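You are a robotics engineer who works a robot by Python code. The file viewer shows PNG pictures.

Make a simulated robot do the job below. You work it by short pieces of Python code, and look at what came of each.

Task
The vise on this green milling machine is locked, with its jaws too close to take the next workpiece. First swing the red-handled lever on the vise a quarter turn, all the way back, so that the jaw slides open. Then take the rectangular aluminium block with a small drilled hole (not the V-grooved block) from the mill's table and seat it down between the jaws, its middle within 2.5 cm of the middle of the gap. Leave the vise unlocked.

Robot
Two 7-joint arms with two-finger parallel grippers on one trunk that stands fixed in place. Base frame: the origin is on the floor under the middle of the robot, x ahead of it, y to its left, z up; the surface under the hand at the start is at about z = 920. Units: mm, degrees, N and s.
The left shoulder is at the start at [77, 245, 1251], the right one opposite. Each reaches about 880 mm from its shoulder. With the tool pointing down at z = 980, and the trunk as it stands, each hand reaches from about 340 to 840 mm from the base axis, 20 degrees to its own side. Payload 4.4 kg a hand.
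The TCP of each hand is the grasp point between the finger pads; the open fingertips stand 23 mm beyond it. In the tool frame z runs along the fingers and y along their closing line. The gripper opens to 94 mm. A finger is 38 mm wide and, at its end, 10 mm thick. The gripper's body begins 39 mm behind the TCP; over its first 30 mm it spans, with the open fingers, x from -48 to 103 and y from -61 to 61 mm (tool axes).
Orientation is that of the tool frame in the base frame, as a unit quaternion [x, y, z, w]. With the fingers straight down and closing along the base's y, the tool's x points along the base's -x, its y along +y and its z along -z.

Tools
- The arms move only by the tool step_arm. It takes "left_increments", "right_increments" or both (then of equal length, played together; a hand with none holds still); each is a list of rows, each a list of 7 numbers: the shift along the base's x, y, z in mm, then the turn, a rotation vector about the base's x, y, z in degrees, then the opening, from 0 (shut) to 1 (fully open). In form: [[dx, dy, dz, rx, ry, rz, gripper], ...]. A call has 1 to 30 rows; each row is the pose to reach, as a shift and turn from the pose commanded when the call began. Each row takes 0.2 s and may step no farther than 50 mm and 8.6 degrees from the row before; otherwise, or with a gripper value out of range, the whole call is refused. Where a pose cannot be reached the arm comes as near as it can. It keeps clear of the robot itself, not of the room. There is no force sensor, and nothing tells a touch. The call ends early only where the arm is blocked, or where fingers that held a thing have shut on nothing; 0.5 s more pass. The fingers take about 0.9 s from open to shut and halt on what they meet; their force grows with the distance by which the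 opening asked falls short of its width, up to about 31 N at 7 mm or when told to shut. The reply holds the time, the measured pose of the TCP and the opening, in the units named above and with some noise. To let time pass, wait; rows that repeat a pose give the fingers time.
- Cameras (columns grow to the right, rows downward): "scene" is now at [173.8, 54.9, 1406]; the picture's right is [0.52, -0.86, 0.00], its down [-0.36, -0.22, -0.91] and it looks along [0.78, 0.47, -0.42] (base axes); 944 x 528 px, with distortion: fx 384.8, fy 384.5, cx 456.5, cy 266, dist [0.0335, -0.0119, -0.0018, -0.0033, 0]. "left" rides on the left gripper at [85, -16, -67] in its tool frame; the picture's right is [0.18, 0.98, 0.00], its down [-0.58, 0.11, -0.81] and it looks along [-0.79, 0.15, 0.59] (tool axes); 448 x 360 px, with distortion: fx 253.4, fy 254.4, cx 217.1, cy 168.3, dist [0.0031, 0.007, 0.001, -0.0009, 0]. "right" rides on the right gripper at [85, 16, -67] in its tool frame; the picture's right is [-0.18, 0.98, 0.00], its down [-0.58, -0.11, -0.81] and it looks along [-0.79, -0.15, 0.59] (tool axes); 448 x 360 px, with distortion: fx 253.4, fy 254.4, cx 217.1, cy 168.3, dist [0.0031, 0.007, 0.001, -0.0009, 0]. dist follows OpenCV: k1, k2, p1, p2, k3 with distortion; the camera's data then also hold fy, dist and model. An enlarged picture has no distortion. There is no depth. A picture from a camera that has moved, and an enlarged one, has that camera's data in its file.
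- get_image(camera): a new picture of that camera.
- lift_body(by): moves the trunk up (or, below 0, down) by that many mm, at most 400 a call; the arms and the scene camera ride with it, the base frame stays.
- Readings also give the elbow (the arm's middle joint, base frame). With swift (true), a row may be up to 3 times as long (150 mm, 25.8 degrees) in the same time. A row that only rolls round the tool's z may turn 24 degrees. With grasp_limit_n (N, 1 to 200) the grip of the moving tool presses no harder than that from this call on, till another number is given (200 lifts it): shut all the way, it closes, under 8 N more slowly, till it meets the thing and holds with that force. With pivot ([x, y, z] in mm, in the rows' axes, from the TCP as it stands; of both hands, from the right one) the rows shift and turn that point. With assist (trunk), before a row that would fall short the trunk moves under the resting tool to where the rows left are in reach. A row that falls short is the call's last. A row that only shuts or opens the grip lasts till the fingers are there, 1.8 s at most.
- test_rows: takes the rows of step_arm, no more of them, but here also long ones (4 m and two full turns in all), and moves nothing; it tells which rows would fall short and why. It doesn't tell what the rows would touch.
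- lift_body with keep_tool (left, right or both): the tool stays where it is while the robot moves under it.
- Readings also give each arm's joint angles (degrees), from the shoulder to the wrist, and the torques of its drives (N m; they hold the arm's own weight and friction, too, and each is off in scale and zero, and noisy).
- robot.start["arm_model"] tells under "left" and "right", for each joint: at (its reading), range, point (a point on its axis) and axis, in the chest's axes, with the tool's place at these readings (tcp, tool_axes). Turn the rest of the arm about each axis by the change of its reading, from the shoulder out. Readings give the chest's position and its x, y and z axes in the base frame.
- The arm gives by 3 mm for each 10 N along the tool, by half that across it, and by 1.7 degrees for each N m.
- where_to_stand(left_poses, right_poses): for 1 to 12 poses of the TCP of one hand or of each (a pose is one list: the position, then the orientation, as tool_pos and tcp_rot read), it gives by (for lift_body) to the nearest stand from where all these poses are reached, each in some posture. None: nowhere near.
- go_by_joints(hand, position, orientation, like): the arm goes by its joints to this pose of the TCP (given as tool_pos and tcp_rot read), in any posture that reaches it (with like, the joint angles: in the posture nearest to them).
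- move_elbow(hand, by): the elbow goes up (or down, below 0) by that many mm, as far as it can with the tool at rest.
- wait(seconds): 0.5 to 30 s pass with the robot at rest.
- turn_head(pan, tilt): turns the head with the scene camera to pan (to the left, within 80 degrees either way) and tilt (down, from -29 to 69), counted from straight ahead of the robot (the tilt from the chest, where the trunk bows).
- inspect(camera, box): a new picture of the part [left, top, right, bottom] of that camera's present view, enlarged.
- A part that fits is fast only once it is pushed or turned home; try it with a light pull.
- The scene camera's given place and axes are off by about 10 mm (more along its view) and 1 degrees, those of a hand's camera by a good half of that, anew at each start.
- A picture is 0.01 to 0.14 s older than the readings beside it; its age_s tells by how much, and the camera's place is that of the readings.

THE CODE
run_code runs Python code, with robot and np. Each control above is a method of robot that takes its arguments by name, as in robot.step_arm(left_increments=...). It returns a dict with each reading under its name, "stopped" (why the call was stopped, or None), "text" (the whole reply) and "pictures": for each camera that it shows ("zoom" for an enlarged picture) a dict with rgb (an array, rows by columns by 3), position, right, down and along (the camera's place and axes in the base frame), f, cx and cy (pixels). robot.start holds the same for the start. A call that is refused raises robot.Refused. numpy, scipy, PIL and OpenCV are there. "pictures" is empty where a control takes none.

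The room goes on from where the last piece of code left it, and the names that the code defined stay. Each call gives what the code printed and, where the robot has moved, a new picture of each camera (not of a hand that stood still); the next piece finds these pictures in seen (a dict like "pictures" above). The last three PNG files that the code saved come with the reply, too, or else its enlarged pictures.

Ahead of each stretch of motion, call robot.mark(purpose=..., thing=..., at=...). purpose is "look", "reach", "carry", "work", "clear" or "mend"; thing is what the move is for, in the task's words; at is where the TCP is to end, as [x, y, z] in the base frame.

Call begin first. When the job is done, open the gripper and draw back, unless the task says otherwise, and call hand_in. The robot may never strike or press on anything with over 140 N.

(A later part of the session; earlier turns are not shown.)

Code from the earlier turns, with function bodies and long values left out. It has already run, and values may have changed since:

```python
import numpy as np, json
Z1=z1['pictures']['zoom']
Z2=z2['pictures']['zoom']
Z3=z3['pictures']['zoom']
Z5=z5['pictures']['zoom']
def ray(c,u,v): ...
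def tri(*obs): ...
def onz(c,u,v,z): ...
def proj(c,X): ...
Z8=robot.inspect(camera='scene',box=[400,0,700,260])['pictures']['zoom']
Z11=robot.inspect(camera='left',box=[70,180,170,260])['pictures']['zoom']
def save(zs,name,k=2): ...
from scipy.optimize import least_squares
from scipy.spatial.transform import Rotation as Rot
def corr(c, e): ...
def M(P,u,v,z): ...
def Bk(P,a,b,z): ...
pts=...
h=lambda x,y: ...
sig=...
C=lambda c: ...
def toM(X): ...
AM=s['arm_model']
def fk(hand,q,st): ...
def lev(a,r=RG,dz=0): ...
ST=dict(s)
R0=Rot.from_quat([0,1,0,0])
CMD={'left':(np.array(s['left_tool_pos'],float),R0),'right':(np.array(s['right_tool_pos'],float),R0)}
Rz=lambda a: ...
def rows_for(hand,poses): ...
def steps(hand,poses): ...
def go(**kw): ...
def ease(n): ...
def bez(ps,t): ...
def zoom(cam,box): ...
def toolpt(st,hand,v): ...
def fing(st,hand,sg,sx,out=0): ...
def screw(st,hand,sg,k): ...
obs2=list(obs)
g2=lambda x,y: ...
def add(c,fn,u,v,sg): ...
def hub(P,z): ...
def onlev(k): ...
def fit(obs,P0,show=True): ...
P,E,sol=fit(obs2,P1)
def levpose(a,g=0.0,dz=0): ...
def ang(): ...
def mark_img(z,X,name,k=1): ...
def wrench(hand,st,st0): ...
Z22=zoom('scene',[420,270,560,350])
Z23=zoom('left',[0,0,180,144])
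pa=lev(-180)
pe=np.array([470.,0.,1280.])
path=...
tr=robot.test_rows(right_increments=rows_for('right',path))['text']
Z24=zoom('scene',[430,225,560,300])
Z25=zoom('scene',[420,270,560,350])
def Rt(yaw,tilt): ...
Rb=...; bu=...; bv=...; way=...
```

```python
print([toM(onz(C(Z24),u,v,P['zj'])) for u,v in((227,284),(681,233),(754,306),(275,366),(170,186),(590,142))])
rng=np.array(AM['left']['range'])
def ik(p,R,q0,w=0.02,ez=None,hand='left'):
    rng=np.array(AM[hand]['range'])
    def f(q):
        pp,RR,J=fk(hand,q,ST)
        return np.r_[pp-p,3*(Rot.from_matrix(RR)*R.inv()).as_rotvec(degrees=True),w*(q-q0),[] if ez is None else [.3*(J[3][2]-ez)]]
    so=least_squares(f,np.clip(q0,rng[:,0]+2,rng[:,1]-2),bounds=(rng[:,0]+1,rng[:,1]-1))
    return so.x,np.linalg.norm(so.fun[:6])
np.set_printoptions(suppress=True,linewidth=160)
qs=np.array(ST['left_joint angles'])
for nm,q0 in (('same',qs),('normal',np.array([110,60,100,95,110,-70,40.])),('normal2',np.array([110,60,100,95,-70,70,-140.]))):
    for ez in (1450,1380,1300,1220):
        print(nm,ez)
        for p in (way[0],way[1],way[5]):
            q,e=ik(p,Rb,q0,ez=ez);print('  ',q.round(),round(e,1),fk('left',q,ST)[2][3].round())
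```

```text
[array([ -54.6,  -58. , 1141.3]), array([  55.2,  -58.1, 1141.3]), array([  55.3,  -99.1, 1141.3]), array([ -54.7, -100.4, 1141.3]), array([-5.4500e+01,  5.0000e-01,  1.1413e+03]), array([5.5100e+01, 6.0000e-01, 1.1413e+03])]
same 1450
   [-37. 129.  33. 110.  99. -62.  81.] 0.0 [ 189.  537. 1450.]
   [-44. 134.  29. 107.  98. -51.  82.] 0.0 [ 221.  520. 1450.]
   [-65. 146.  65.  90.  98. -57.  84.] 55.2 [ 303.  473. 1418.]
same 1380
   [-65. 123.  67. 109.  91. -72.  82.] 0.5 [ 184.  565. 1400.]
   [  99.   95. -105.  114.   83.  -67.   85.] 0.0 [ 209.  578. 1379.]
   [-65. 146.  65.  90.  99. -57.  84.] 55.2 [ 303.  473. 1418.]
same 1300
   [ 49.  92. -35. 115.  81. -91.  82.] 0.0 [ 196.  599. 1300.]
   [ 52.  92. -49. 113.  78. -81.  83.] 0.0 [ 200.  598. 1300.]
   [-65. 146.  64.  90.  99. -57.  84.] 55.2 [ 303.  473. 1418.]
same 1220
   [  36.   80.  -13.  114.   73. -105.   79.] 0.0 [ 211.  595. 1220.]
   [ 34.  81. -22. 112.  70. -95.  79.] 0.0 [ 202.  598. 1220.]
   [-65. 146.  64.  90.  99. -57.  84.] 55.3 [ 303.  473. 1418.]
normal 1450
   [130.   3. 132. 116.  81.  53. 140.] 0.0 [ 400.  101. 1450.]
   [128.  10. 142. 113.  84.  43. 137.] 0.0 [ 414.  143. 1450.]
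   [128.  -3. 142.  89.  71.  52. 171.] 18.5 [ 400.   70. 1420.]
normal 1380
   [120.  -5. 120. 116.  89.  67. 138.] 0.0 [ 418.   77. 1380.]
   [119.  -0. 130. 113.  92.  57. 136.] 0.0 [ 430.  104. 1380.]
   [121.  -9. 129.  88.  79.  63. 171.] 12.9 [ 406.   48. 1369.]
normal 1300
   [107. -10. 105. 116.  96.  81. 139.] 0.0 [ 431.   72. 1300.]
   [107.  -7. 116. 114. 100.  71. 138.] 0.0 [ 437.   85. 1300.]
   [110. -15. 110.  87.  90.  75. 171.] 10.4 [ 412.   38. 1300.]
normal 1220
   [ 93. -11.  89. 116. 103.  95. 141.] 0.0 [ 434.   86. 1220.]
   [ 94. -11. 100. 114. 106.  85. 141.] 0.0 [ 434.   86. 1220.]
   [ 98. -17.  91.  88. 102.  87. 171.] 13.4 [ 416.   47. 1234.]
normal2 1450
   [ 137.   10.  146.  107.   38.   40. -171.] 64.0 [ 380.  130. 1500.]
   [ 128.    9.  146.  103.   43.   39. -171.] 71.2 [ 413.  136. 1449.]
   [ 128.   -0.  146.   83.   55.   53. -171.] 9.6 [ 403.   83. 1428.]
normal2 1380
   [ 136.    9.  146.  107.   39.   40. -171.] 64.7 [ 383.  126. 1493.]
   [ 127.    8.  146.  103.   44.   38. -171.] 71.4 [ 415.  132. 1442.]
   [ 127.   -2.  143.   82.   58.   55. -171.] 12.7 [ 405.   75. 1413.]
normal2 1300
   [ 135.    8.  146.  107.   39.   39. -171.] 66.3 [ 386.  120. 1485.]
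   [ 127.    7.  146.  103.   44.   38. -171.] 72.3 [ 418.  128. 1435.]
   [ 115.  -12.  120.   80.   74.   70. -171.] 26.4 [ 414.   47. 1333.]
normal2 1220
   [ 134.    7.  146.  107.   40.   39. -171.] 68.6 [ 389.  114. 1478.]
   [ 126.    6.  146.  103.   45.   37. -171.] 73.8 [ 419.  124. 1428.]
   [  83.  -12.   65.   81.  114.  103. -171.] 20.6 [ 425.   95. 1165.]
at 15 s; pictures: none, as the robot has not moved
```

```python
q0=np.array([95,70,-85,100,85,-75,82.])
for ez in (1420,1380,1340,1300):
    print(ez)
    for p in (way[0],way[1],way[2],way[3],way[5],way[7]):
        q,e=ik(p,Rb,q0,ez=ez);print('  ',q.round(),round(e,1),fk('left',q,ST)[2][3].round())
for ez in (1350,1310,1270):
    qt,_=ik(way[0],Rb,q0,ez=ez);print('target',qt.round())
    for t in np.linspace(0,1,7):
        p,R,J=fk('left',qs+(qt-qs)*t,ST);print('  ',p.round(),toM(p),R[:,2].round(2),J[3].round())
```

```text
1420
   [ 125.   96. -126.  116.   89.  -70.   84.] 0.0 [ 192.  569. 1420.]
   [ 121.   92. -133.  113.   86.  -60.   86.] 0.0 [ 219.  559. 1420.]
   [ 124.   97. -121.  112.   92.  -74.   80.] 0.0 [ 190.  569. 1420.]
   [ 112.   80. -107.   99.   95.  -75.   84.] 0.0 [ 294.  519. 1420.]
   [ 112.   63. -114.   85.  100.  -68.   86.] 0.0 [ 373.  442. 1420.]
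   [112.  90. -92. 121.  96. -89.  97.] 0.0 [ 233.  554. 1420.]
1380
   [ 95.  98. -91. 116.  87. -77.  84.] 0.0 [ 190.  584. 1380.]
   [  99.   95. -106.  114.   83.  -67.   85.] 0.0 [ 209.  578. 1380.]
   [ 94.  98. -85. 112.  89. -81.  80.] 0.0 [ 191.  583. 1380.]
   [ 98.  81. -88.  99.  89. -82.  84.] 0.0 [ 297.  534. 1380.]
   [102.  65. -98.  86.  92. -76.  86.] 0.0 [ 374.  464. 1380.]
   [ 93.  89. -68. 121.  94. -96.  97.] 0.0 [ 246.  563. 1380.]
1340
   [ 66.  97. -57. 116.  85. -84.  83.] 0.0 [ 192.  594. 1340.]
   [ 73.  95. -74. 114.  81. -74.  84.] 0.0 [ 203.  590. 1340.]
   [ 66.  96. -53. 112.  86. -88.  79.] 0.0 [ 196.  593. 1340.]
   [ 85.  79. -70.  99.  84. -90.  84.] 0.0 [ 302.  543. 1340.]
   [ 92.  65. -83.  86.  85. -84.  86.] 0.0 [ 376.  476. 1340.]
   [  78.   86.  -49.  120.   91. -104.   98.] 0.0 [ 260.  567. 1340.]
1300
   [ 49.  92. -36. 115.  81. -91.  82.] 0.0 [ 196.  599. 1300.]
   [ 53.  92. -49. 113.  78. -81.  83.] 0.0 [ 200.  598. 1300.]
   [ 51.  91. -33. 111.  82. -95.  79.] 0.0 [ 203.  597. 1300.]
   [ 74.  76. -55.  98.  79. -97.  83.] 0.0 [ 308.  545. 1300.]
   [ 84.  63. -68.  85.  78. -91.  85.] 0.0 [ 379.  481. 1300.]
   [  68.   80.  -35.  120.   88. -111.   98.] 0.0 [ 276.  565. 1300.]
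target [ 72.  97. -65. 116.  85. -82.  83.]
   [ 402.  451. 1435.] [-304.6 -142.8 1434.9] [ 0. -0. -1.] [  89.  544. 1477.]
   [ 414.  488. 1390.] [-321.6 -108.5 1390.1] [ 0.04  0.02 -1.  ] [  86.  564. 1449.]
   [ 431.  509. 1341.] [-324.7  -81.7 1340.9] [ 0.06  0.05 -1.  ] [  93.  580. 1420.]
   [ 452.  514. 1291.] [-313.2  -63.4 1291.1] [ 0.09  0.08 -0.99] [ 108.  591. 1394.]
   [ 475.  503. 1244.] [-288.8  -54.2 1244.4] [ 0.11  0.12 -0.99] [ 131.  597. 1372.]
   [ 499.  479. 1204.] [-255.2  -54.1 1203.5] [ 0.15  0.17 -0.97] [ 159.  597. 1357.]
   [ 521.  447. 1170.] [-216.8  -62.3 1170. ] [ 0.21  0.21 -0.96] [ 191.  592. 1350.]
target [ 52.  93. -40. 115.  82. -89.  82.]
   [ 402.  451. 1435.] [-304.6 -142.8 1434.9] [ 0. -0. -1.] [  89.  544. 1477.]
   [ 415.  484. 1390.] [-318.5 -110.4 1390.4] [ 0.03  0.03 -1.  ] [  91.  565. 1446.]
   [ 431.  504. 1343.] [-320.7  -84.8 1342.6] [ 0.05  0.06 -1.  ] [ 100.  582. 1415.]
   [ 451.  510. 1294.] [-310.6  -66.7 1294.3] [ 0.07  0.1  -0.99] [ 115.  594. 1384.]
   [ 474.  501. 1248.] [-288.8  -56.6 1248.1] [ 0.1   0.14 -0.98] [ 137.  601. 1356.]
   [ 498.  480. 1206.] [-256.7  -55.  1206.2] [ 0.14  0.18 -0.97] [ 164.  602. 1331.]
   [ 521.  447. 1170.] [-216.8  -62.3 1170. ] [ 0.21  0.21 -0.96] [ 194.  598. 1310.]
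target [ 42.  88. -25. 115.  79. -96.  81.]
   [ 402.  451. 1435.] [-304.6 -142.8 1434.9] [ 0. -0. -1.] [  89.  544. 1477.]
   [ 415.  483. 1390.] [-318.1 -110.8 1389.7] [ 0.02  0.03 -1.  ] [  94.  567. 1442.]
   [ 431.  503. 1342.] [-320.3  -85.6 1341.8] [ 0.04  0.07 -1.  ] [ 105.  585. 1406.]
   [ 451.  509. 1294.] [-310.5  -67.7 1293.6] [ 0.06  0.11 -0.99] [ 122.  598. 1369.]
   [ 473.  501. 1248.] [-289.3  -57.4 1247.5] [ 0.09  0.15 -0.99] [ 144.  605. 1334.]
   [ 497.  480. 1206.] [-257.5  -55.4 1205.8] [ 0.14  0.18 -0.97] [ 170.  605. 1300.]
   [ 521.  447. 1170.] [-216.8  -62.3 1170. ] [ 0.21  0.21 -0.96] [ 200.  600. 1270.]
at 15 s; pictures: none, as the robot has not moved
```

```python
pg=M(P,bu,bv-4,1111);pre=M(P,bu,bv-32,1185)
qt,_=ik(pre,Rb,q0,ez=1375);print(qt.round())
robot.mark(purpose='reach',thing='aluminium block with a small drilled hole',at=[float(x) for x in pg])
r=robot.go_by_joints(hand='left',position=[float(x) for x in pre],orientation=[float(x) for x in Rb.as_quat()],like=[float(x) for x in qt])
ST.update(r);print(r['text'],r['stopped']);CMD['left']=(pre,Rb)
```

```text
[ 89.  99. -82. 118.  88. -81.  85.]
t: 18.6
left_tool_pos: [512.3, 437.9, 1185.4]
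left_tcp_rot: [-0.378, 0.914, 0.054, 0.136]
left_finger_gap: 93.9
left_joint angles: [87.6, 99.2, -79.6, 118.2, 87.6, -81.1, 84.5]
left_joint torques: [13.86, 5.46, 9.43, -1.92, -0.25, 0.14, 0.09]
left_elbow: [186.0, 588.3, 1373.0]
right_tool_pos: [466.9, -0.3, 1278.8]
right_tcp_rot: [0.985, 0.173, 0.001, 0.003]
right_finger_gap: 56.3
right_joint angles: [117.2, 47.2, -80.9, 108.9, -62.7, 85.3, 64.8]
right_joint torques: [23.78, 6.03, 8.2, -5.41, 0.11, -0.12, -0.01]
right_elbow: [408.0, -341.7, 1455.4]
trunk travel left (down, up): [-261.0, 127.0]
chest position: [50.6, -0.6, 1252.0]
chest axes: [[0.9968, 0.0, -0.0794], [0.0, 1.0, 0.0], [0.0794, 0.0, 0.9968]]
head pan, tilt: [31.2, 25.0] None
at 19 s; pictures: scene, left
```

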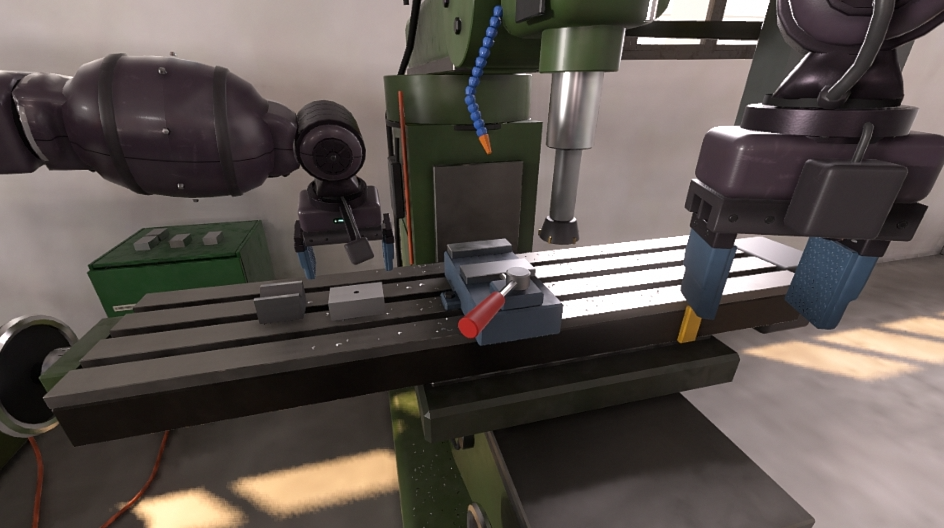

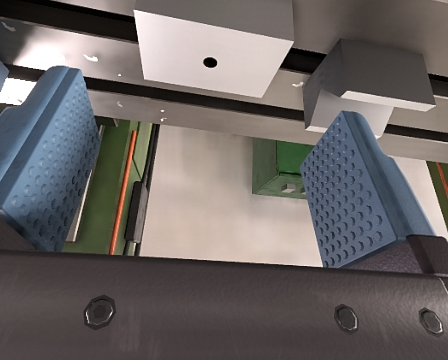

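```python
S2=dict(ST)
Z26=zoom('left',[125,0,305,144]);Z27=zoom('scene',[250,190,450,330])
mark_img(Z26,[pts[k](P) for k in('bBL','bBR','bFR','bFL','bH')],'a.png',3)
mark_img(Z27,[pts[k](P) for k in('bBL','bBR','bFR','bFL','bH')]+[fing(S2,'left',a,b)(P) for a in(-1,1) for b in(-1,1)]+[C(Z26)['position']],'b.png',2)
print([(proj(C(Z26),pts[k](P))*3+1).round() for k in('bBL','bBR','bFR','bFL','bH')])
print(robot.test_rows(left_increments=rows_for('left',[(p,Rb,1) for p in way[1:]]))['text'])
```

```text
[array([1014.,  734.]), array([146., 595.]), array([77., 99.]), array([1252.,  329.]), array([636., 477.])]
every row is in reach
at 19 s; pictures: scene, a.png, b.png
```

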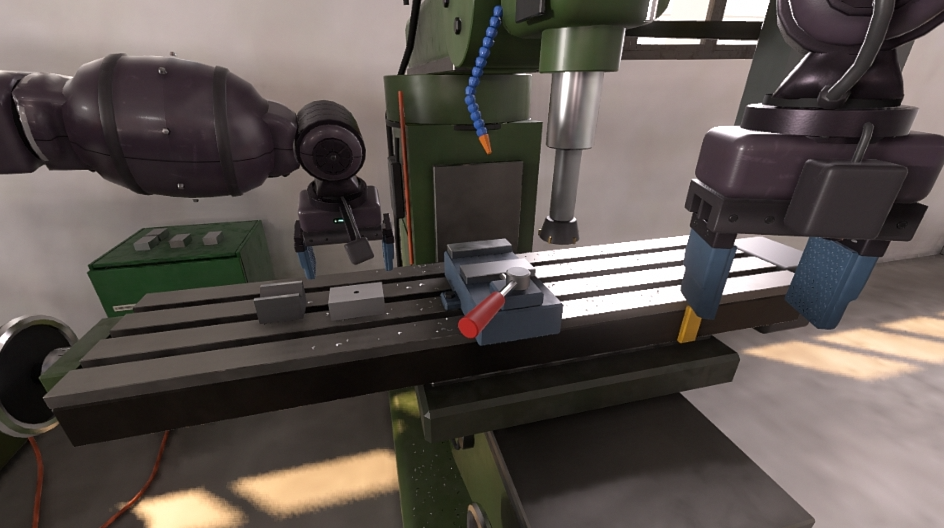

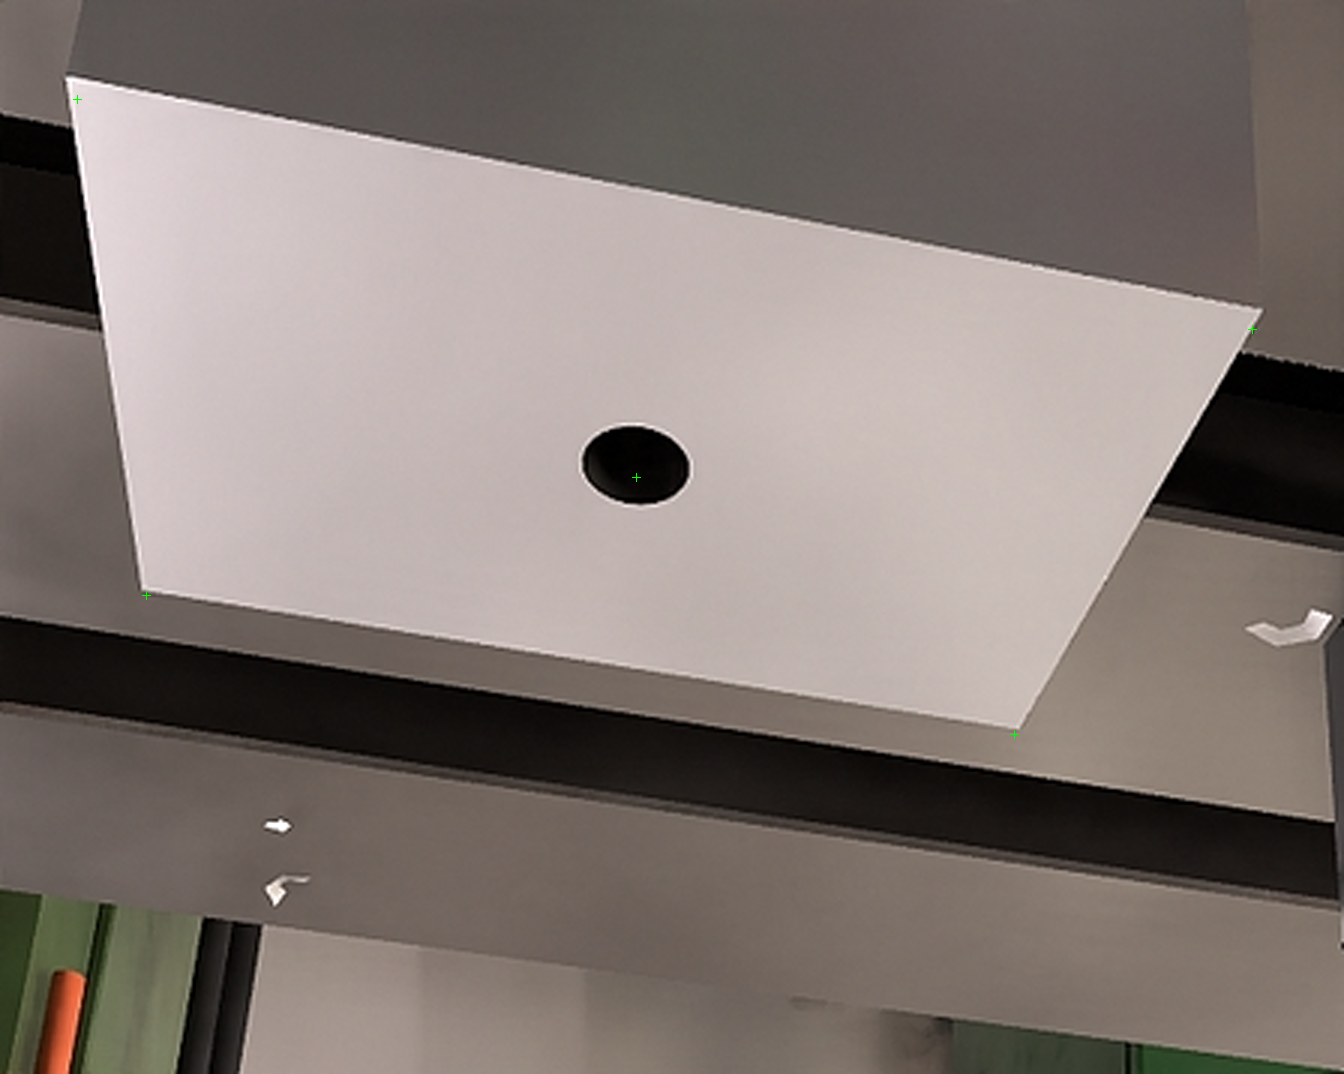

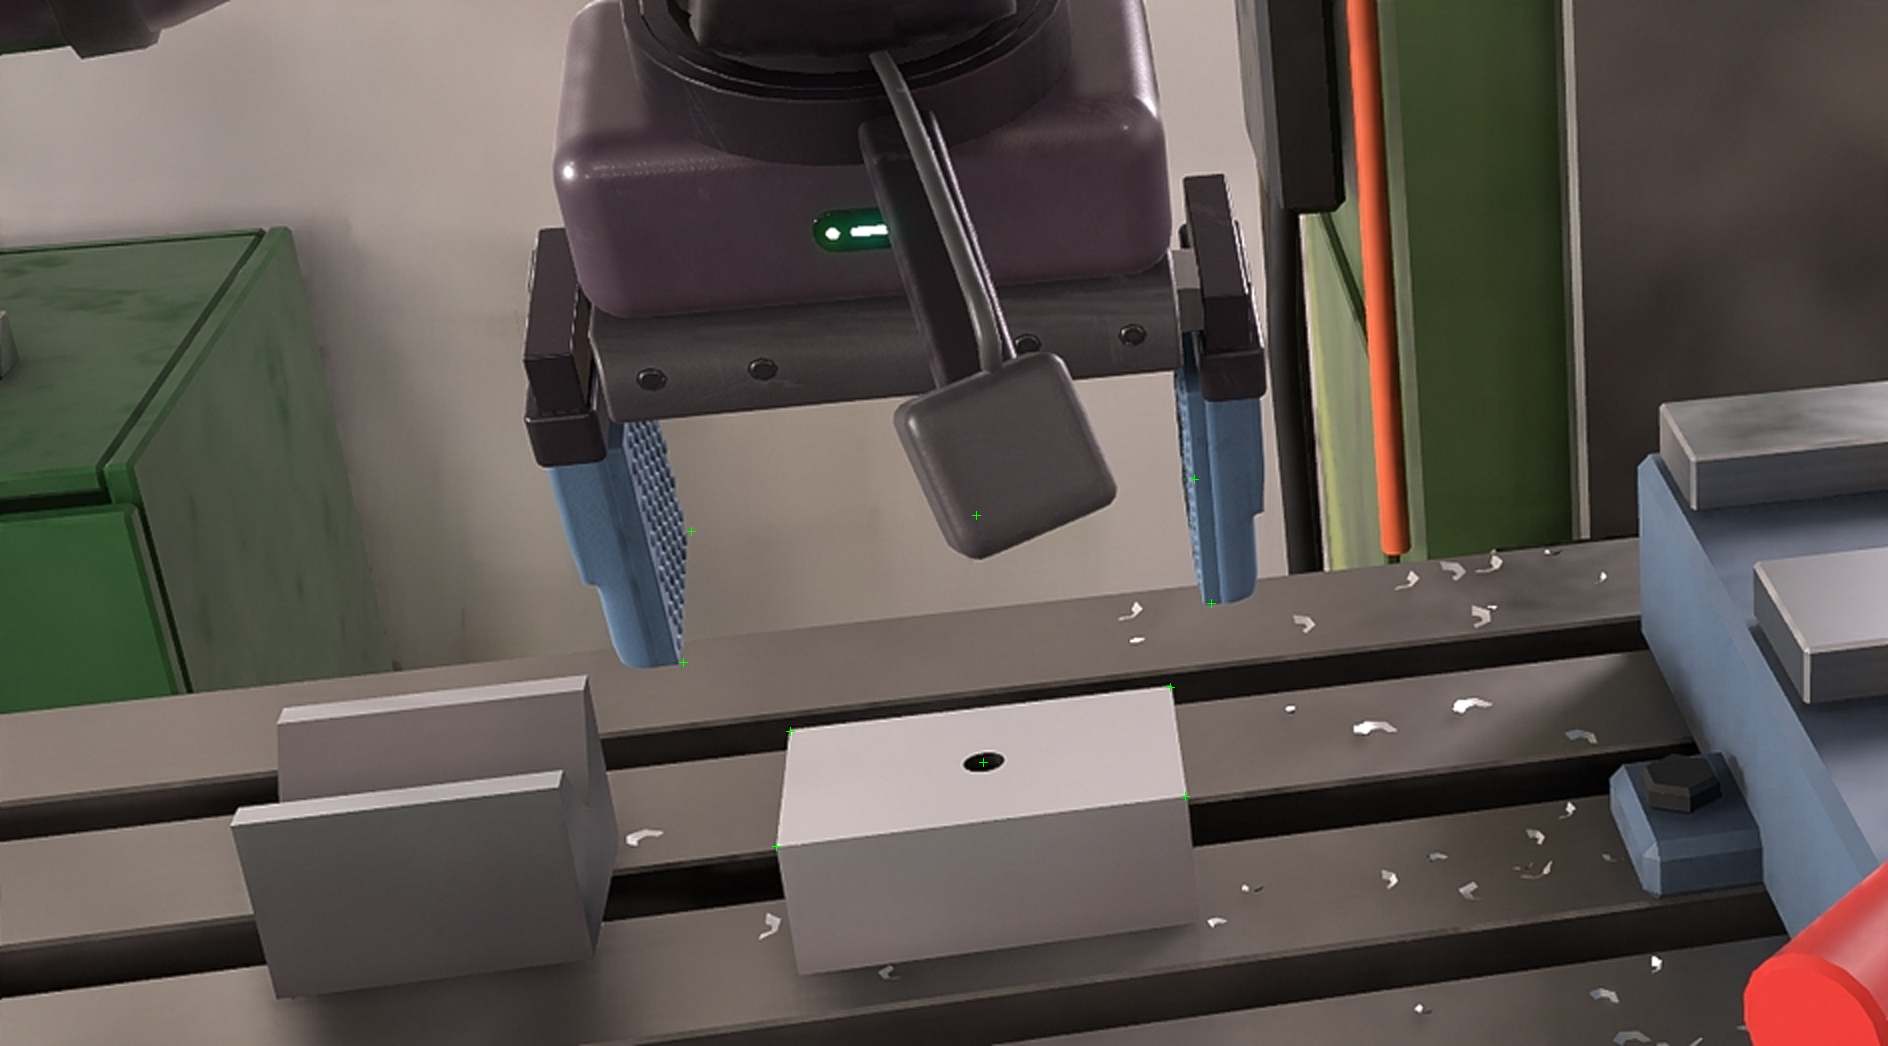

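```python
for k,u,v in (('bBL',1018,728),('bBR',142,589),('bFR',66,77),('bFL',1262,310),('bH',636,465)): obs2.append((Z26,k,(u-1)/3,(v-1)/3,1.0))
for k,u,v in (('bBL',791,732),('bBR',1171,687),('bFR',1187,797),('bFL',778,846),('bH',983.5,762),('bFLb',801,974)): obs2.append((Z27,k,*g2(u,v),1.0))
for sg,k,u,v in ((1,'sb',652,378),(1,'sa',763,368),(-1,'sb',1132,334)): add(Z27,screw(S2,'left',sg,k),*g2(u,v),1.5)
for c in sig: sig[c][2]=12
P,E,sol=fit(obs2,P)
bu,bv,_=toM([P['bx'],P['by'],0]);print(bu,bv)
Rb=Rt(P['bth']+90,17);pg=M(P,bu,bv-4,P['ztab']+33)
print(pg)
p0=CMD['left'][0]
path=[(bez([p0,M(P,bu,bv-10,pg[2]+35),pg],t),Rb,1.0) for t in ease(7)]+[(pg,Rb,0.0)]
if np.linalg.norm(pg-[532.2,458,1110.5])<4:
    robot.mark(purpose='reach',thing='aluminium block with a small drilled hole',at=[float(x) for x in pg])
    r=go(left=path)
```

```text
x0 717.8±0.7, y0 337.7±0.6, th -44.6±0.1, w 54.5±0.2, tf 34.1±0.5, g 50.6±0.4, tm 41.6±0.3, zj 1141.0±1.0, zb 1129.1±1.0, bx 534.5±0.3, by 459.9±0.5, bth -44.8±0.2, L 79.7±0.3, W 49.4±0.3, zt 1107.7±0.9, ztab 1077.6±0.9, fw 18.5±0.2, fy 0.6±0.2, fz 22.0±0.9, sx 25.6±0.5, sz -48.9±0.9, sa 21.6±0.2, sb 39.6±0.3, hv -161.7±0.9, hz 1162.0±1.1, hzt 1173.6±1.1, la -89.7±0.4, r0 16.6±0.9, r1 59.3±0.9, r2 134.0±0.8, r3 69.0±0.9, r4 130.3±1.0
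{'scene': array([ 4.46,  8.19, -1.15, -0.33, -0.81,  0.35]), 'left': array([ 2.49, -5.  , 17.  ,  0.04, -0.07, -0.14]), 'right': array([ 2.08, -2.51,  2.24, -0.08,  0.35,  0.22])}
rms 0.93 big [('p27', 4.6), ('p27', 2.9), ('p28', 2.7), ('p28', 2.3), ('p29', 3.7), ('p29', 3.9)]
-216.2 -41.9
[ 531.69893751  456.98044542 1110.61026722]
t: 21.7
left_tool_pos: [532.5, 457.2, 1110.1]
left_tcp_rot: [-0.379, 0.913, 0.056, 0.137]
left_finger_gap: 79.9
left_joint angles: [79.7, 95.6, -82.6, 114.1, 81.1, -72.3, 84.6]
left_joint torques: [15.4, 8.33, 9.36, -1.25, -0.26, 0.15, 0.09]
left_elbow: [204.9, 586.4, 1350.7]
right_tool_pos: [466.7, -0.2, 1278.8]
right_tcp_rot: [0.985, 0.173, 0.001, 0.003]
right_finger_gap: 56.3
right_joint angles: [117.2, 47.2, -80.9, 108.9, -62.7, 85.3, 64.8]
right_joint torques: [24.18, 5.8, 7.93, -5.78, 0.02, -0.04, -0.03]
right_elbow: [408.0, -341.7, 1455.4]
left joints allow a turn about the tool's z of: [250.0, -80.0]
trunk travel left (down, up): [-261.0, 127.0]
chest position: [50.4, -0.6, 1252.0]
chest axes: [[0.9969, 0.0, -0.0792], [0.0, 1.0, 0.0], [0.0792, 0.0, 0.9969]]
head pan, tilt: [31.2, 25.0]
stopped: None
at 22 s; pictures: scene, left
```

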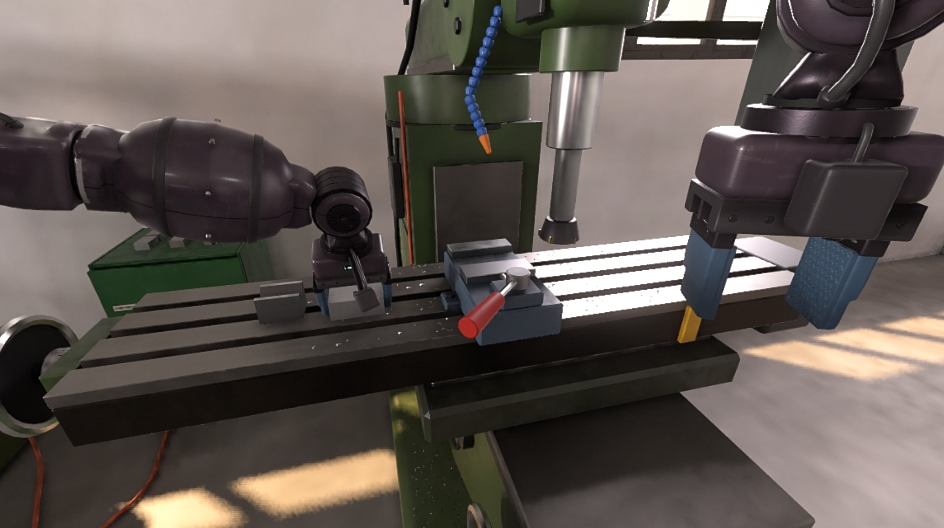

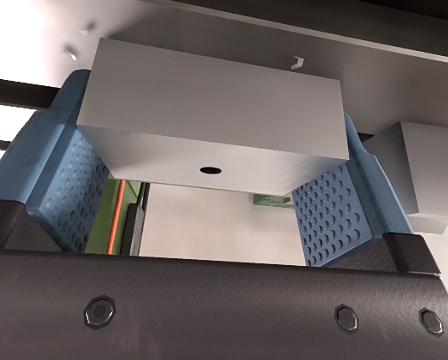

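```python
S3=dict(ST);Z28=zoom('left',[65,10,365,251])
p0=CMD['left'][0];hov=M(P,0,-33,1187)
path=[(bez([p0,p0+[0,0,98],M(P,-150,-38,1210),hov],t),Rb,0.0) for t in (lambda t:.75*t*t*(3-2*t)+.25*t)(np.arange(1,17)/16)]
print(steps('left',path));print(np.array([toM(p) for p,_,_ in path]).round())
tr=robot.test_rows(left_increments=rows_for('left',path))['text'];print(tr)
if 'every row' in tr:
    robot.mark(purpose='carry',thing='aluminium block with a small drilled hole',at=[float(x) for x in M(P,0,-33,1161)])
    r=go(left=path)
```

```text
(np.float64(25.005885036394627), np.float64(0.0))
[[-216.  -46. 1118.]
 [-215.  -46. 1128.]
 [-214.  -46. 1141.]
 [-210.  -45. 1154.]
 [-203.  -45. 1168.]
 [-194.  -44. 1179.]
 [-181.  -43. 1188.]
 [-164.  -41. 1194.]
 [-145.  -40. 1198.]
 [-122.  -38. 1199.]
 [ -98.  -37. 1199.]
 [ -73.  -36. 1197.]
 [ -49.  -35. 1194.]
 [ -28.  -34. 1191.]
 [ -11.  -33. 1189.]
 [  -0.  -33. 1187.]]
every row is in reach
t: 25.3
left_tool_pos: [696.1, 314.9, 1186.6]
left_tcp_rot: [-0.379, 0.913, 0.056, 0.137]
left_finger_gap: 79.9
left_joint angles: [93.7, 65.1, -80.4, 85.2, 85.2, -86.5, 85.2]
left_joint torques: [27.37, 7.68, 10.55, -1.4, -0.49, 0.14, 0.11]
left_elbow: [375.5, 479.0, 1344.4]
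right_tool_pos: [467.1, -0.3, 1278.7]
right_tcp_rot: [0.985, 0.173, 0.001, 0.003]
right_finger_gap: 56.3
right_joint angles: [117.3, 47.3, -80.8, 108.9, -62.6, 85.4, 64.8]
right_joint torques: [23.21, 5.82, 8.2, -5.56, 0.07, -0.1, 0.02]
right_elbow: [408.0, -341.7, 1455.4]
left joints allow a turn about the tool's z of: [250.0, -80.0]
trunk travel left (down, up): [-261.0, 127.0]
chest position: [51.3, 0.4, 1251.7]
chest axes: [[0.9967, 0.0, -0.0812], [0.0, 1.0, 0.0001], [0.0812, -0.0001, 0.9967]]
head pan, tilt: [31.2, 25.0]
stopped: None
at 25 s; pictures: scene, left, 056_zoom.png
```

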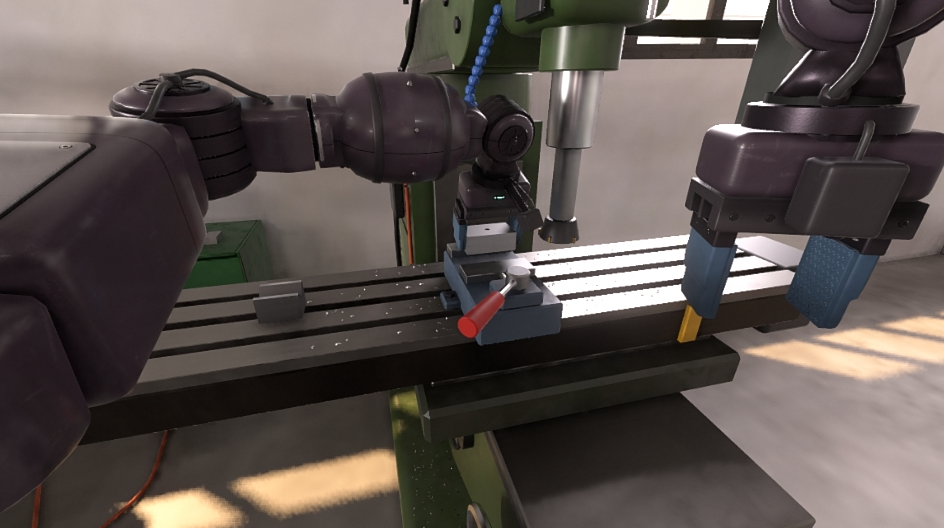

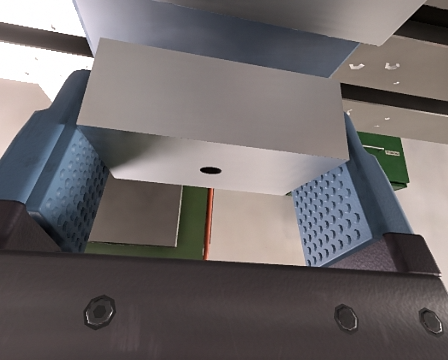

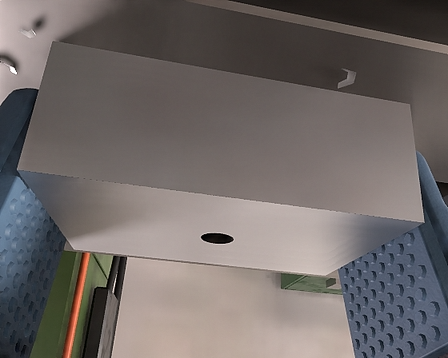

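```python
S4=dict(ST);Z29=zoom('left',[65,0,405,273]);Z30=zoom('scene',[430,210,560,285])
def held(X,st):
    R3=Rot.from_quat(S3['left_tcp_rot']);return toolpt(st,'left',R3.inv().apply(X-np.array(S3['left_tool_pos'])))
Po=dict(P);Po['g']=P['g']+7.3
B=[held(pts[k](P),S4) for k in('bBL','bBR','bFR','bFL','bH','bFLb','bFRb')]
print([toM(b) for b in B])
Jw=[pts[k](Po) for k in('mBL','mBR','fFL','fFR','fFLb')]
mark_img(Z29,B+Jw,'a.png',3);mark_img(Z30,B+Jw,'b.png',1)
print([(proj(C(Z29),x)*3+1).round() for x in B+Jw])
```

```text
[array([ -39.6,   -3.4, 1184.2]), array([  40.1,   -3.6, 1184.2]), array([  39.9,  -53. , 1184.2]), array([ -39.8,  -52.7, 1184.2]), array([   0.1,  -28.2, 1184.2]), array([ -39.8,  -52.7, 1154.1]), array([  39.9,  -53. , 1154.1])]
[array([868., 770.]), array([209., 701.]), array([ 72., 495.]), array([1128.,  633.]), array([587., 673.]), array([1089.,  321.]), array([163., 156.]), array([1256.,  192.]), array([-16., -64.]), array([946., 495.]), array([163., 380.]), array([942., 425.])]
at 25 s; pictures: a.png, b.png
```

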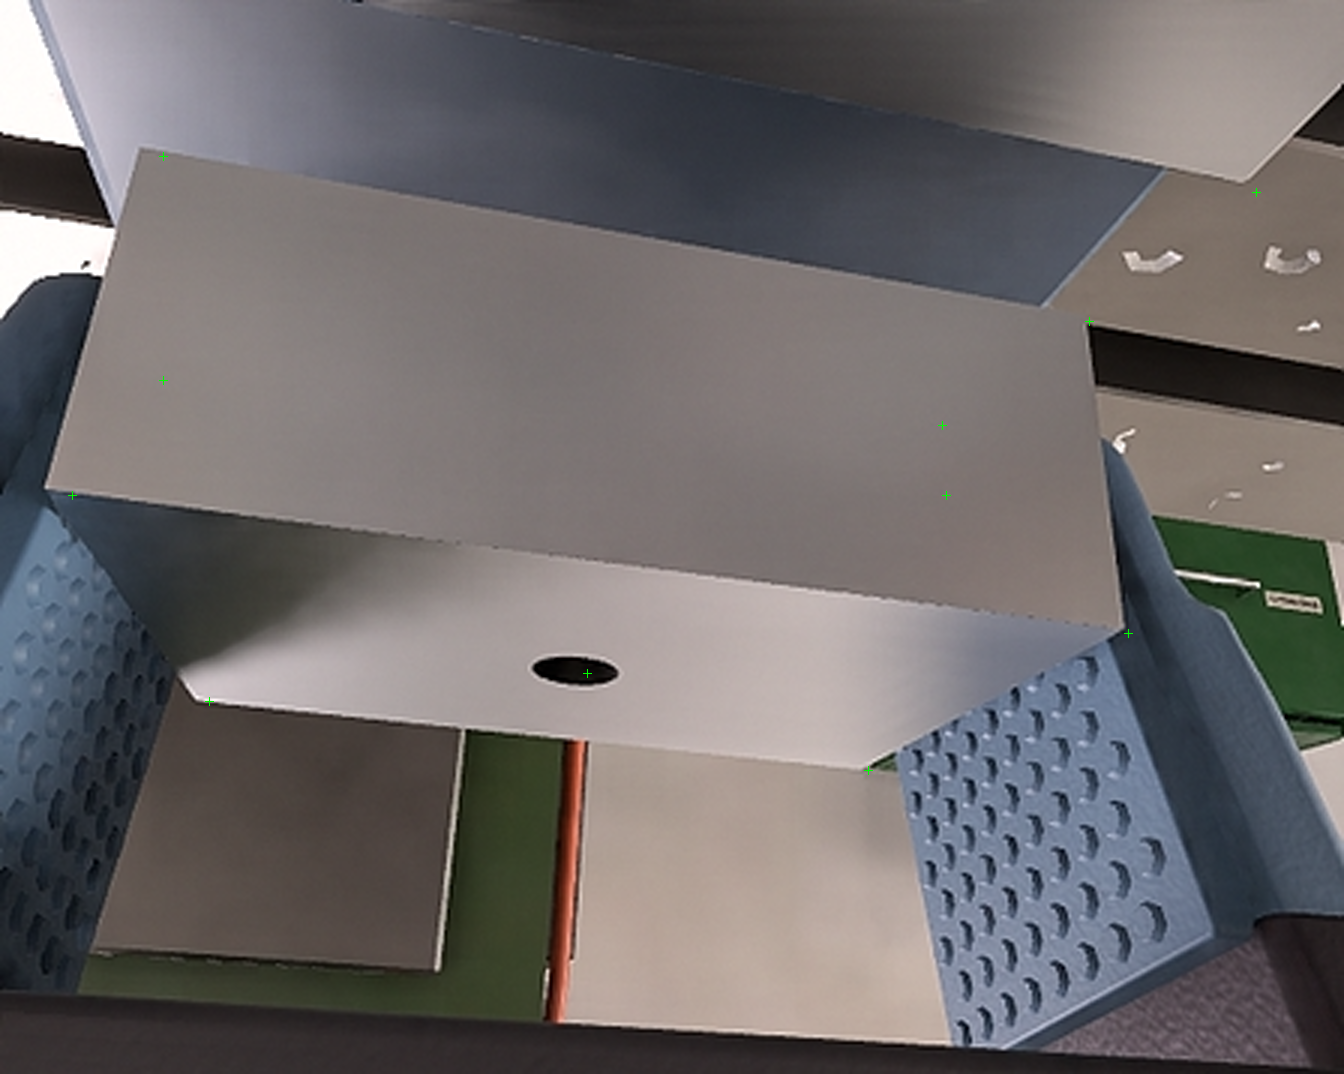

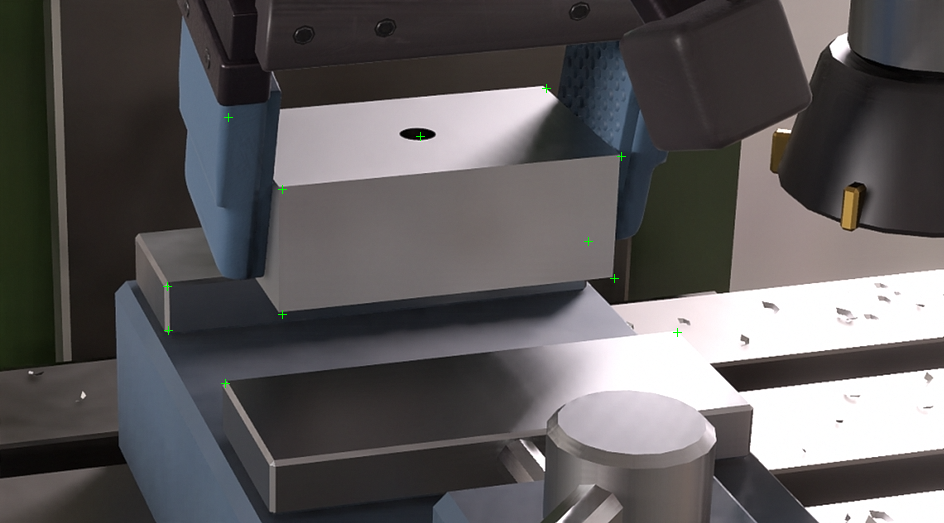

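```python
p0=CMD['left'][0];ps=M(P,0,-34.2,1160.3)
path=[(bez([p0,M(P,0,-34.2,1174),ps],t),Rb,0.0) for t in ease(6)]
robot.mark(purpose='carry',thing='aluminium block with a small drilled hole',at=[float(x) for x in ps])
r=go(left=path);print(toM(ST['left_tool_pos']),wrench('left',ST,S4))
Z31=zoom('left',[65,0,405,273]);Z32=zoom('scene',[430,215,560,290])
B=[held(pts[k](P),ST) for k in('bBL','bBR','bFR','bFL','bH','bFLb','bFRb')]
print([toM(b) for b in B])
mark_img(Z31,B+Jw,'a.png',2);mark_img(Z32,B+Jw,'b.png',1)
```

```text
t: 27.0
left_tool_pos: [693.2, 312.7, 1160.0]
left_tcp_rot: [-0.379, 0.914, 0.054, 0.136]
left_finger_gap: 79.9
left_joint angles: [92.1, 64.8, -82.0, 86.3, 84.2, -83.8, 86.7]
left_joint torques: [27.71, 7.59, 10.85, -1.49, -0.39, 0.03, 0.16]
left_elbow: [375.1, 476.8, 1337.7]
right_tool_pos: [466.8, -0.3, 1278.8]
right_tcp_rot: [0.985, 0.173, 0.001, 0.003]
right_finger_gap: 56.3
right_joint angles: [117.2, 47.3, -80.8, 108.9, -62.7, 85.4, 64.8]
right_joint torques: [23.6, 4.66, 7.96, -4.87, 0.01, -0.04, -0.01]
right_elbow: [408.0, -341.7, 1455.4]
left joints allow a turn about the tool's z of: [250.0, -80.0]
trunk travel left (down, up): [-261.0, 127.0]
chest position: [50.7, 0.1, 1252.1]
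chest axes: [[0.9968, 0.0, -0.0798], [0.0, 1.0, 0.0], [0.0798, 0.0, 0.9968]]
head pan, tilt: [31.2, 25.0]
stopped: None
[   0.1  -35.1 1160. ] [ 0.5 -0.4  0.8 -0.   0.2  0.1]
[array([ -40.1,   -6.9, 1157.4]), array([  39.6,   -7.2, 1157.7]), array([  39.4,  -56.6, 1157.8]), array([ -40.3,  -56.3, 1157.6]), array([  -0.4,  -31.8, 1157.6]), array([ -40.2,  -56.4, 1127.5]), array([  39.5,  -56.7, 1127.7])]
at 27 s; pictures: scene, left, a.png, b.png
```

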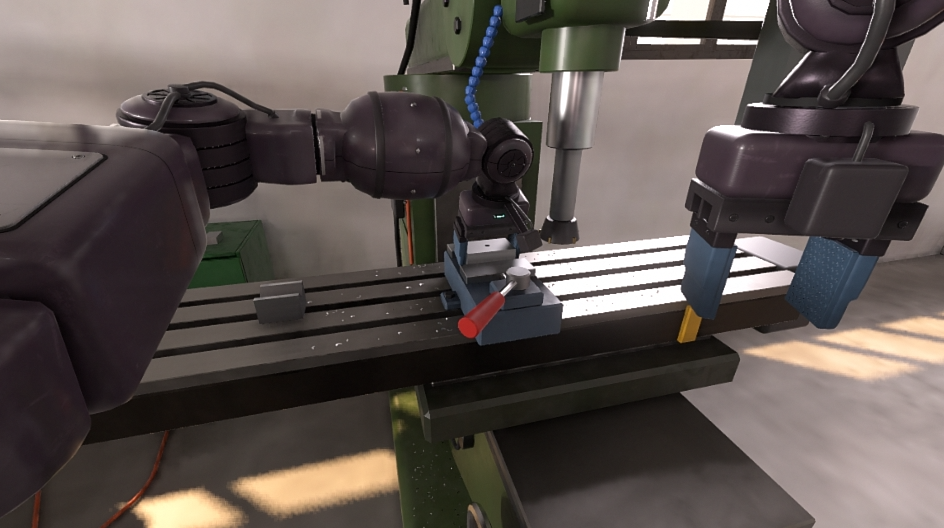

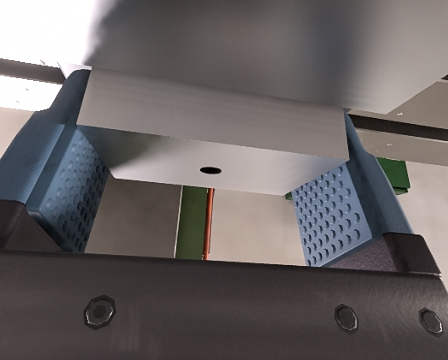

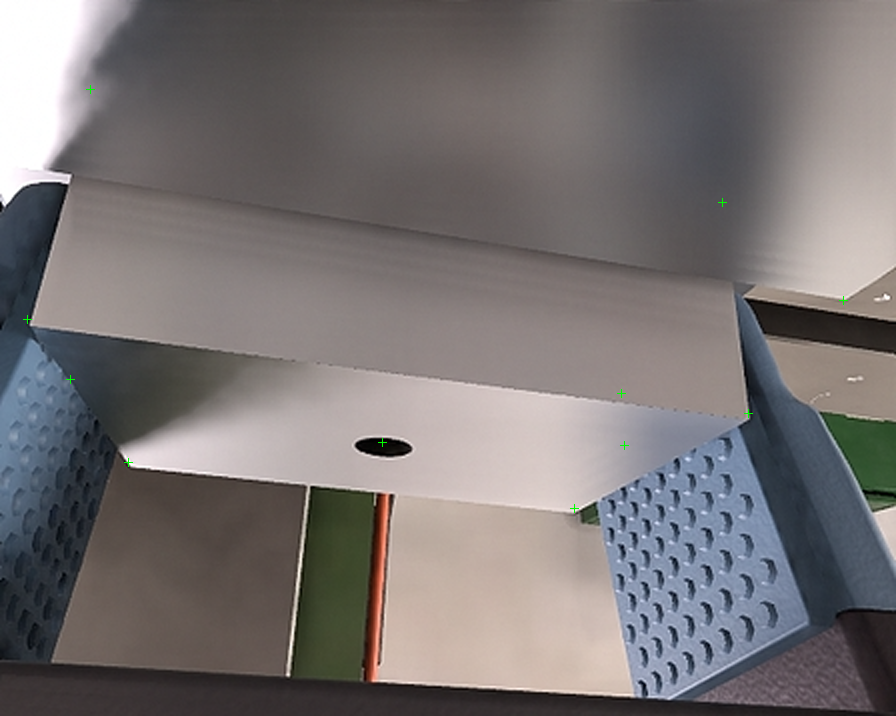

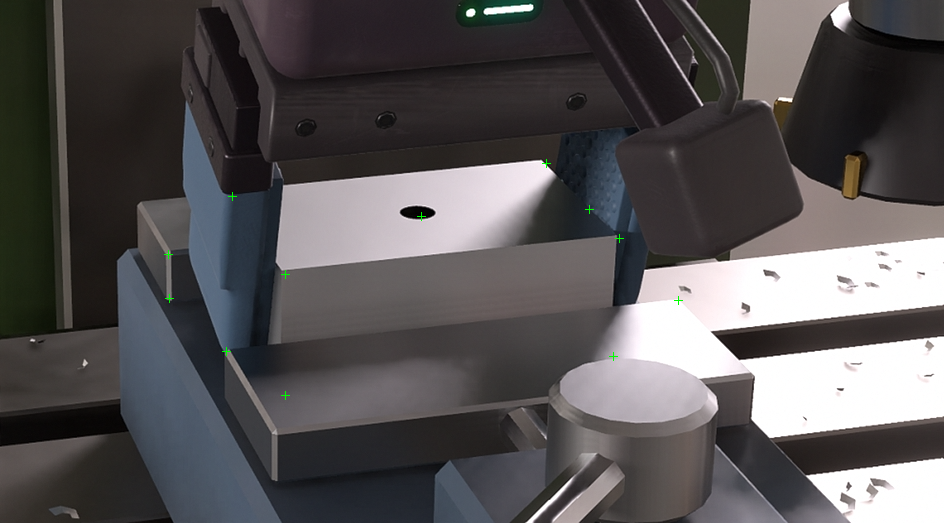

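```python
pd=M(P,0,-33.7,1158.7);pe=M(P,-130,-190,1275);up=-Rb.as_matrix()[:,2]
down=[(pd,Rb,0.0)]
path=[(pd,Rb,1.0)]+[(bez([pd,pd+up*75,M(P,0,-110,1260),pe],t),Rb,1.0) for t in (lambda t:.85*t*t*(3-2*t)+.15*t)(np.arange(1,15)/14)]
print(steps('left',path));print(np.array([toM(p) for p,_,_ in path]).round())
tr=robot.test_rows(left_increments=rows_for('left',path))['text'];print(tr)
if 'every row' in tr:
    r=go(left=down);print(toM(ST['left_tool_pos']),wrench('left',ST,S4))
    robot.mark(purpose='clear',thing='aluminium block with a small drilled hole',at=[float(x) for x in pe])
    r=go(left=path)
    Z33=zoom('scene',[420,215,600,345])
    Pf=dict(P);Pf['bx'],Pf['by'],_=M(P,0,-29,0);Pf['bth']=P['th'];Pf['zt']=P['zb']+30;Pf['ztab']=P['zb']
    Bf=[pts[k](Pf) for k in('bBL','bBR','bFR','bFL','bH')]
    mark_img(Z33,Bf+Jw+[lev(-179.8,r=134.4,dz=-3.9)],'a.png',2)
```

```text
(np.float64(27.415580573305025), np.float64(0.0))
[[  -0.  -34. 1159.]
 [  -0.  -35. 1164.]
 [  -0.  -39. 1173.]
 [  -0.  -44. 1185.]
 [  -1.  -52. 1199.]
 [  -4.  -62. 1213.]
 [  -8.  -75. 1226.]
 [ -16.  -90. 1238.]
 [ -28. -107. 1248.]
 [ -44. -125. 1257.]
 [ -64. -143. 1263.]
 [ -85. -160. 1268.]
 [-105. -174. 1272.]
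 [-121. -184. 1274.]
 [-130. -190. 1275.]]
every row is in reach
t: 27.2
left_tool_pos: [693.5, 312.9, 1159.6]
left_tcp_rot: [-0.379, 0.914, 0.054, 0.136]
left_finger_gap: 79.9
left_joint angles: [92.1, 64.8, -82.0, 86.3, 84.2, -83.8, 86.7]
left_joint torques: [25.93, 7.23, 10.4, -1.77, -0.4, 0.13, 0.17]
left_elbow: [375.1, 476.8, 1337.7]
right_tool_pos: [467.9, 0.2, 1279.1]
right_tcp_rot: [0.985, 0.173, 0.001, 0.003]
right_finger_gap: 56.3
right_joint angles: [117.2, 47.2, -80.8, 108.9, -62.6, 85.4, 64.8]
right_joint torques: [24.43, 5.66, 8.22, -5.21, 0.07, -0.06, -0.05]
right_elbow: [408.0, -341.7, 1455.4]
left joints allow a turn about the tool's z of: [250.0, -80.0]
trunk travel left (down, up): [-261.0, 127.0]
chest position: [51.0, 0.3, 1252.0]
chest axes: [[0.9968, 0.0, -0.0802], [0.0, 1.0, -0.0001], [0.0802, 0.0001, 0.9968]]
head pan, tilt: [31.2, 25.0]
stopped: None
[   0.2  -34.7 1159.6] [ 2.3  0.1 -1.9 -0.3  0.3  0.1]
t: 31.2
left_tool_pos: [492.2, 293.3, 1273.3]
left_tcp_rot: [-0.379, 0.914, 0.055, 0.137]
left_finger_gap: 93.9
left_joint angles: [102.2, 85.8, -74.4, 123.7, 97.8, -96.6, 104.5]
left_joint torques: [16.32, 2.4, 8.16, -3.54, -0.23, -0.14, 0.06]
left_elbow: [263.0, 546.4, 1401.1]
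right_tool_pos: [467.6, 0.1, 1279.3]
right_tcp_rot: [0.985, 0.173, 0.001, 0.002]
right_finger_gap: 56.3
right_joint angles: [117.2, 47.2, -80.8, 108.9, -62.6, 85.4, 64.8]
right_joint torques: [23.94, 6.13, 8.43, -5.39, 0.08, -0.05, 0.01]
right_elbow: [408.0, -341.7, 1455.4]
left joints allow a turn about the tool's z of: [270.0, -60.0]
trunk travel left (down, up): [-261.0, 127.0]
chest position: [50.8, -0.0, 1252.0]
chest axes: [[0.9968, 0.0001, -0.08], [-0.0001, 1.0, 0.0001], [0.08, -0.0001, 0.9968]]
head pan, tilt: [31.2, 25.0]
stopped: None
at 31 s; pictures: scene, left, a.png
```

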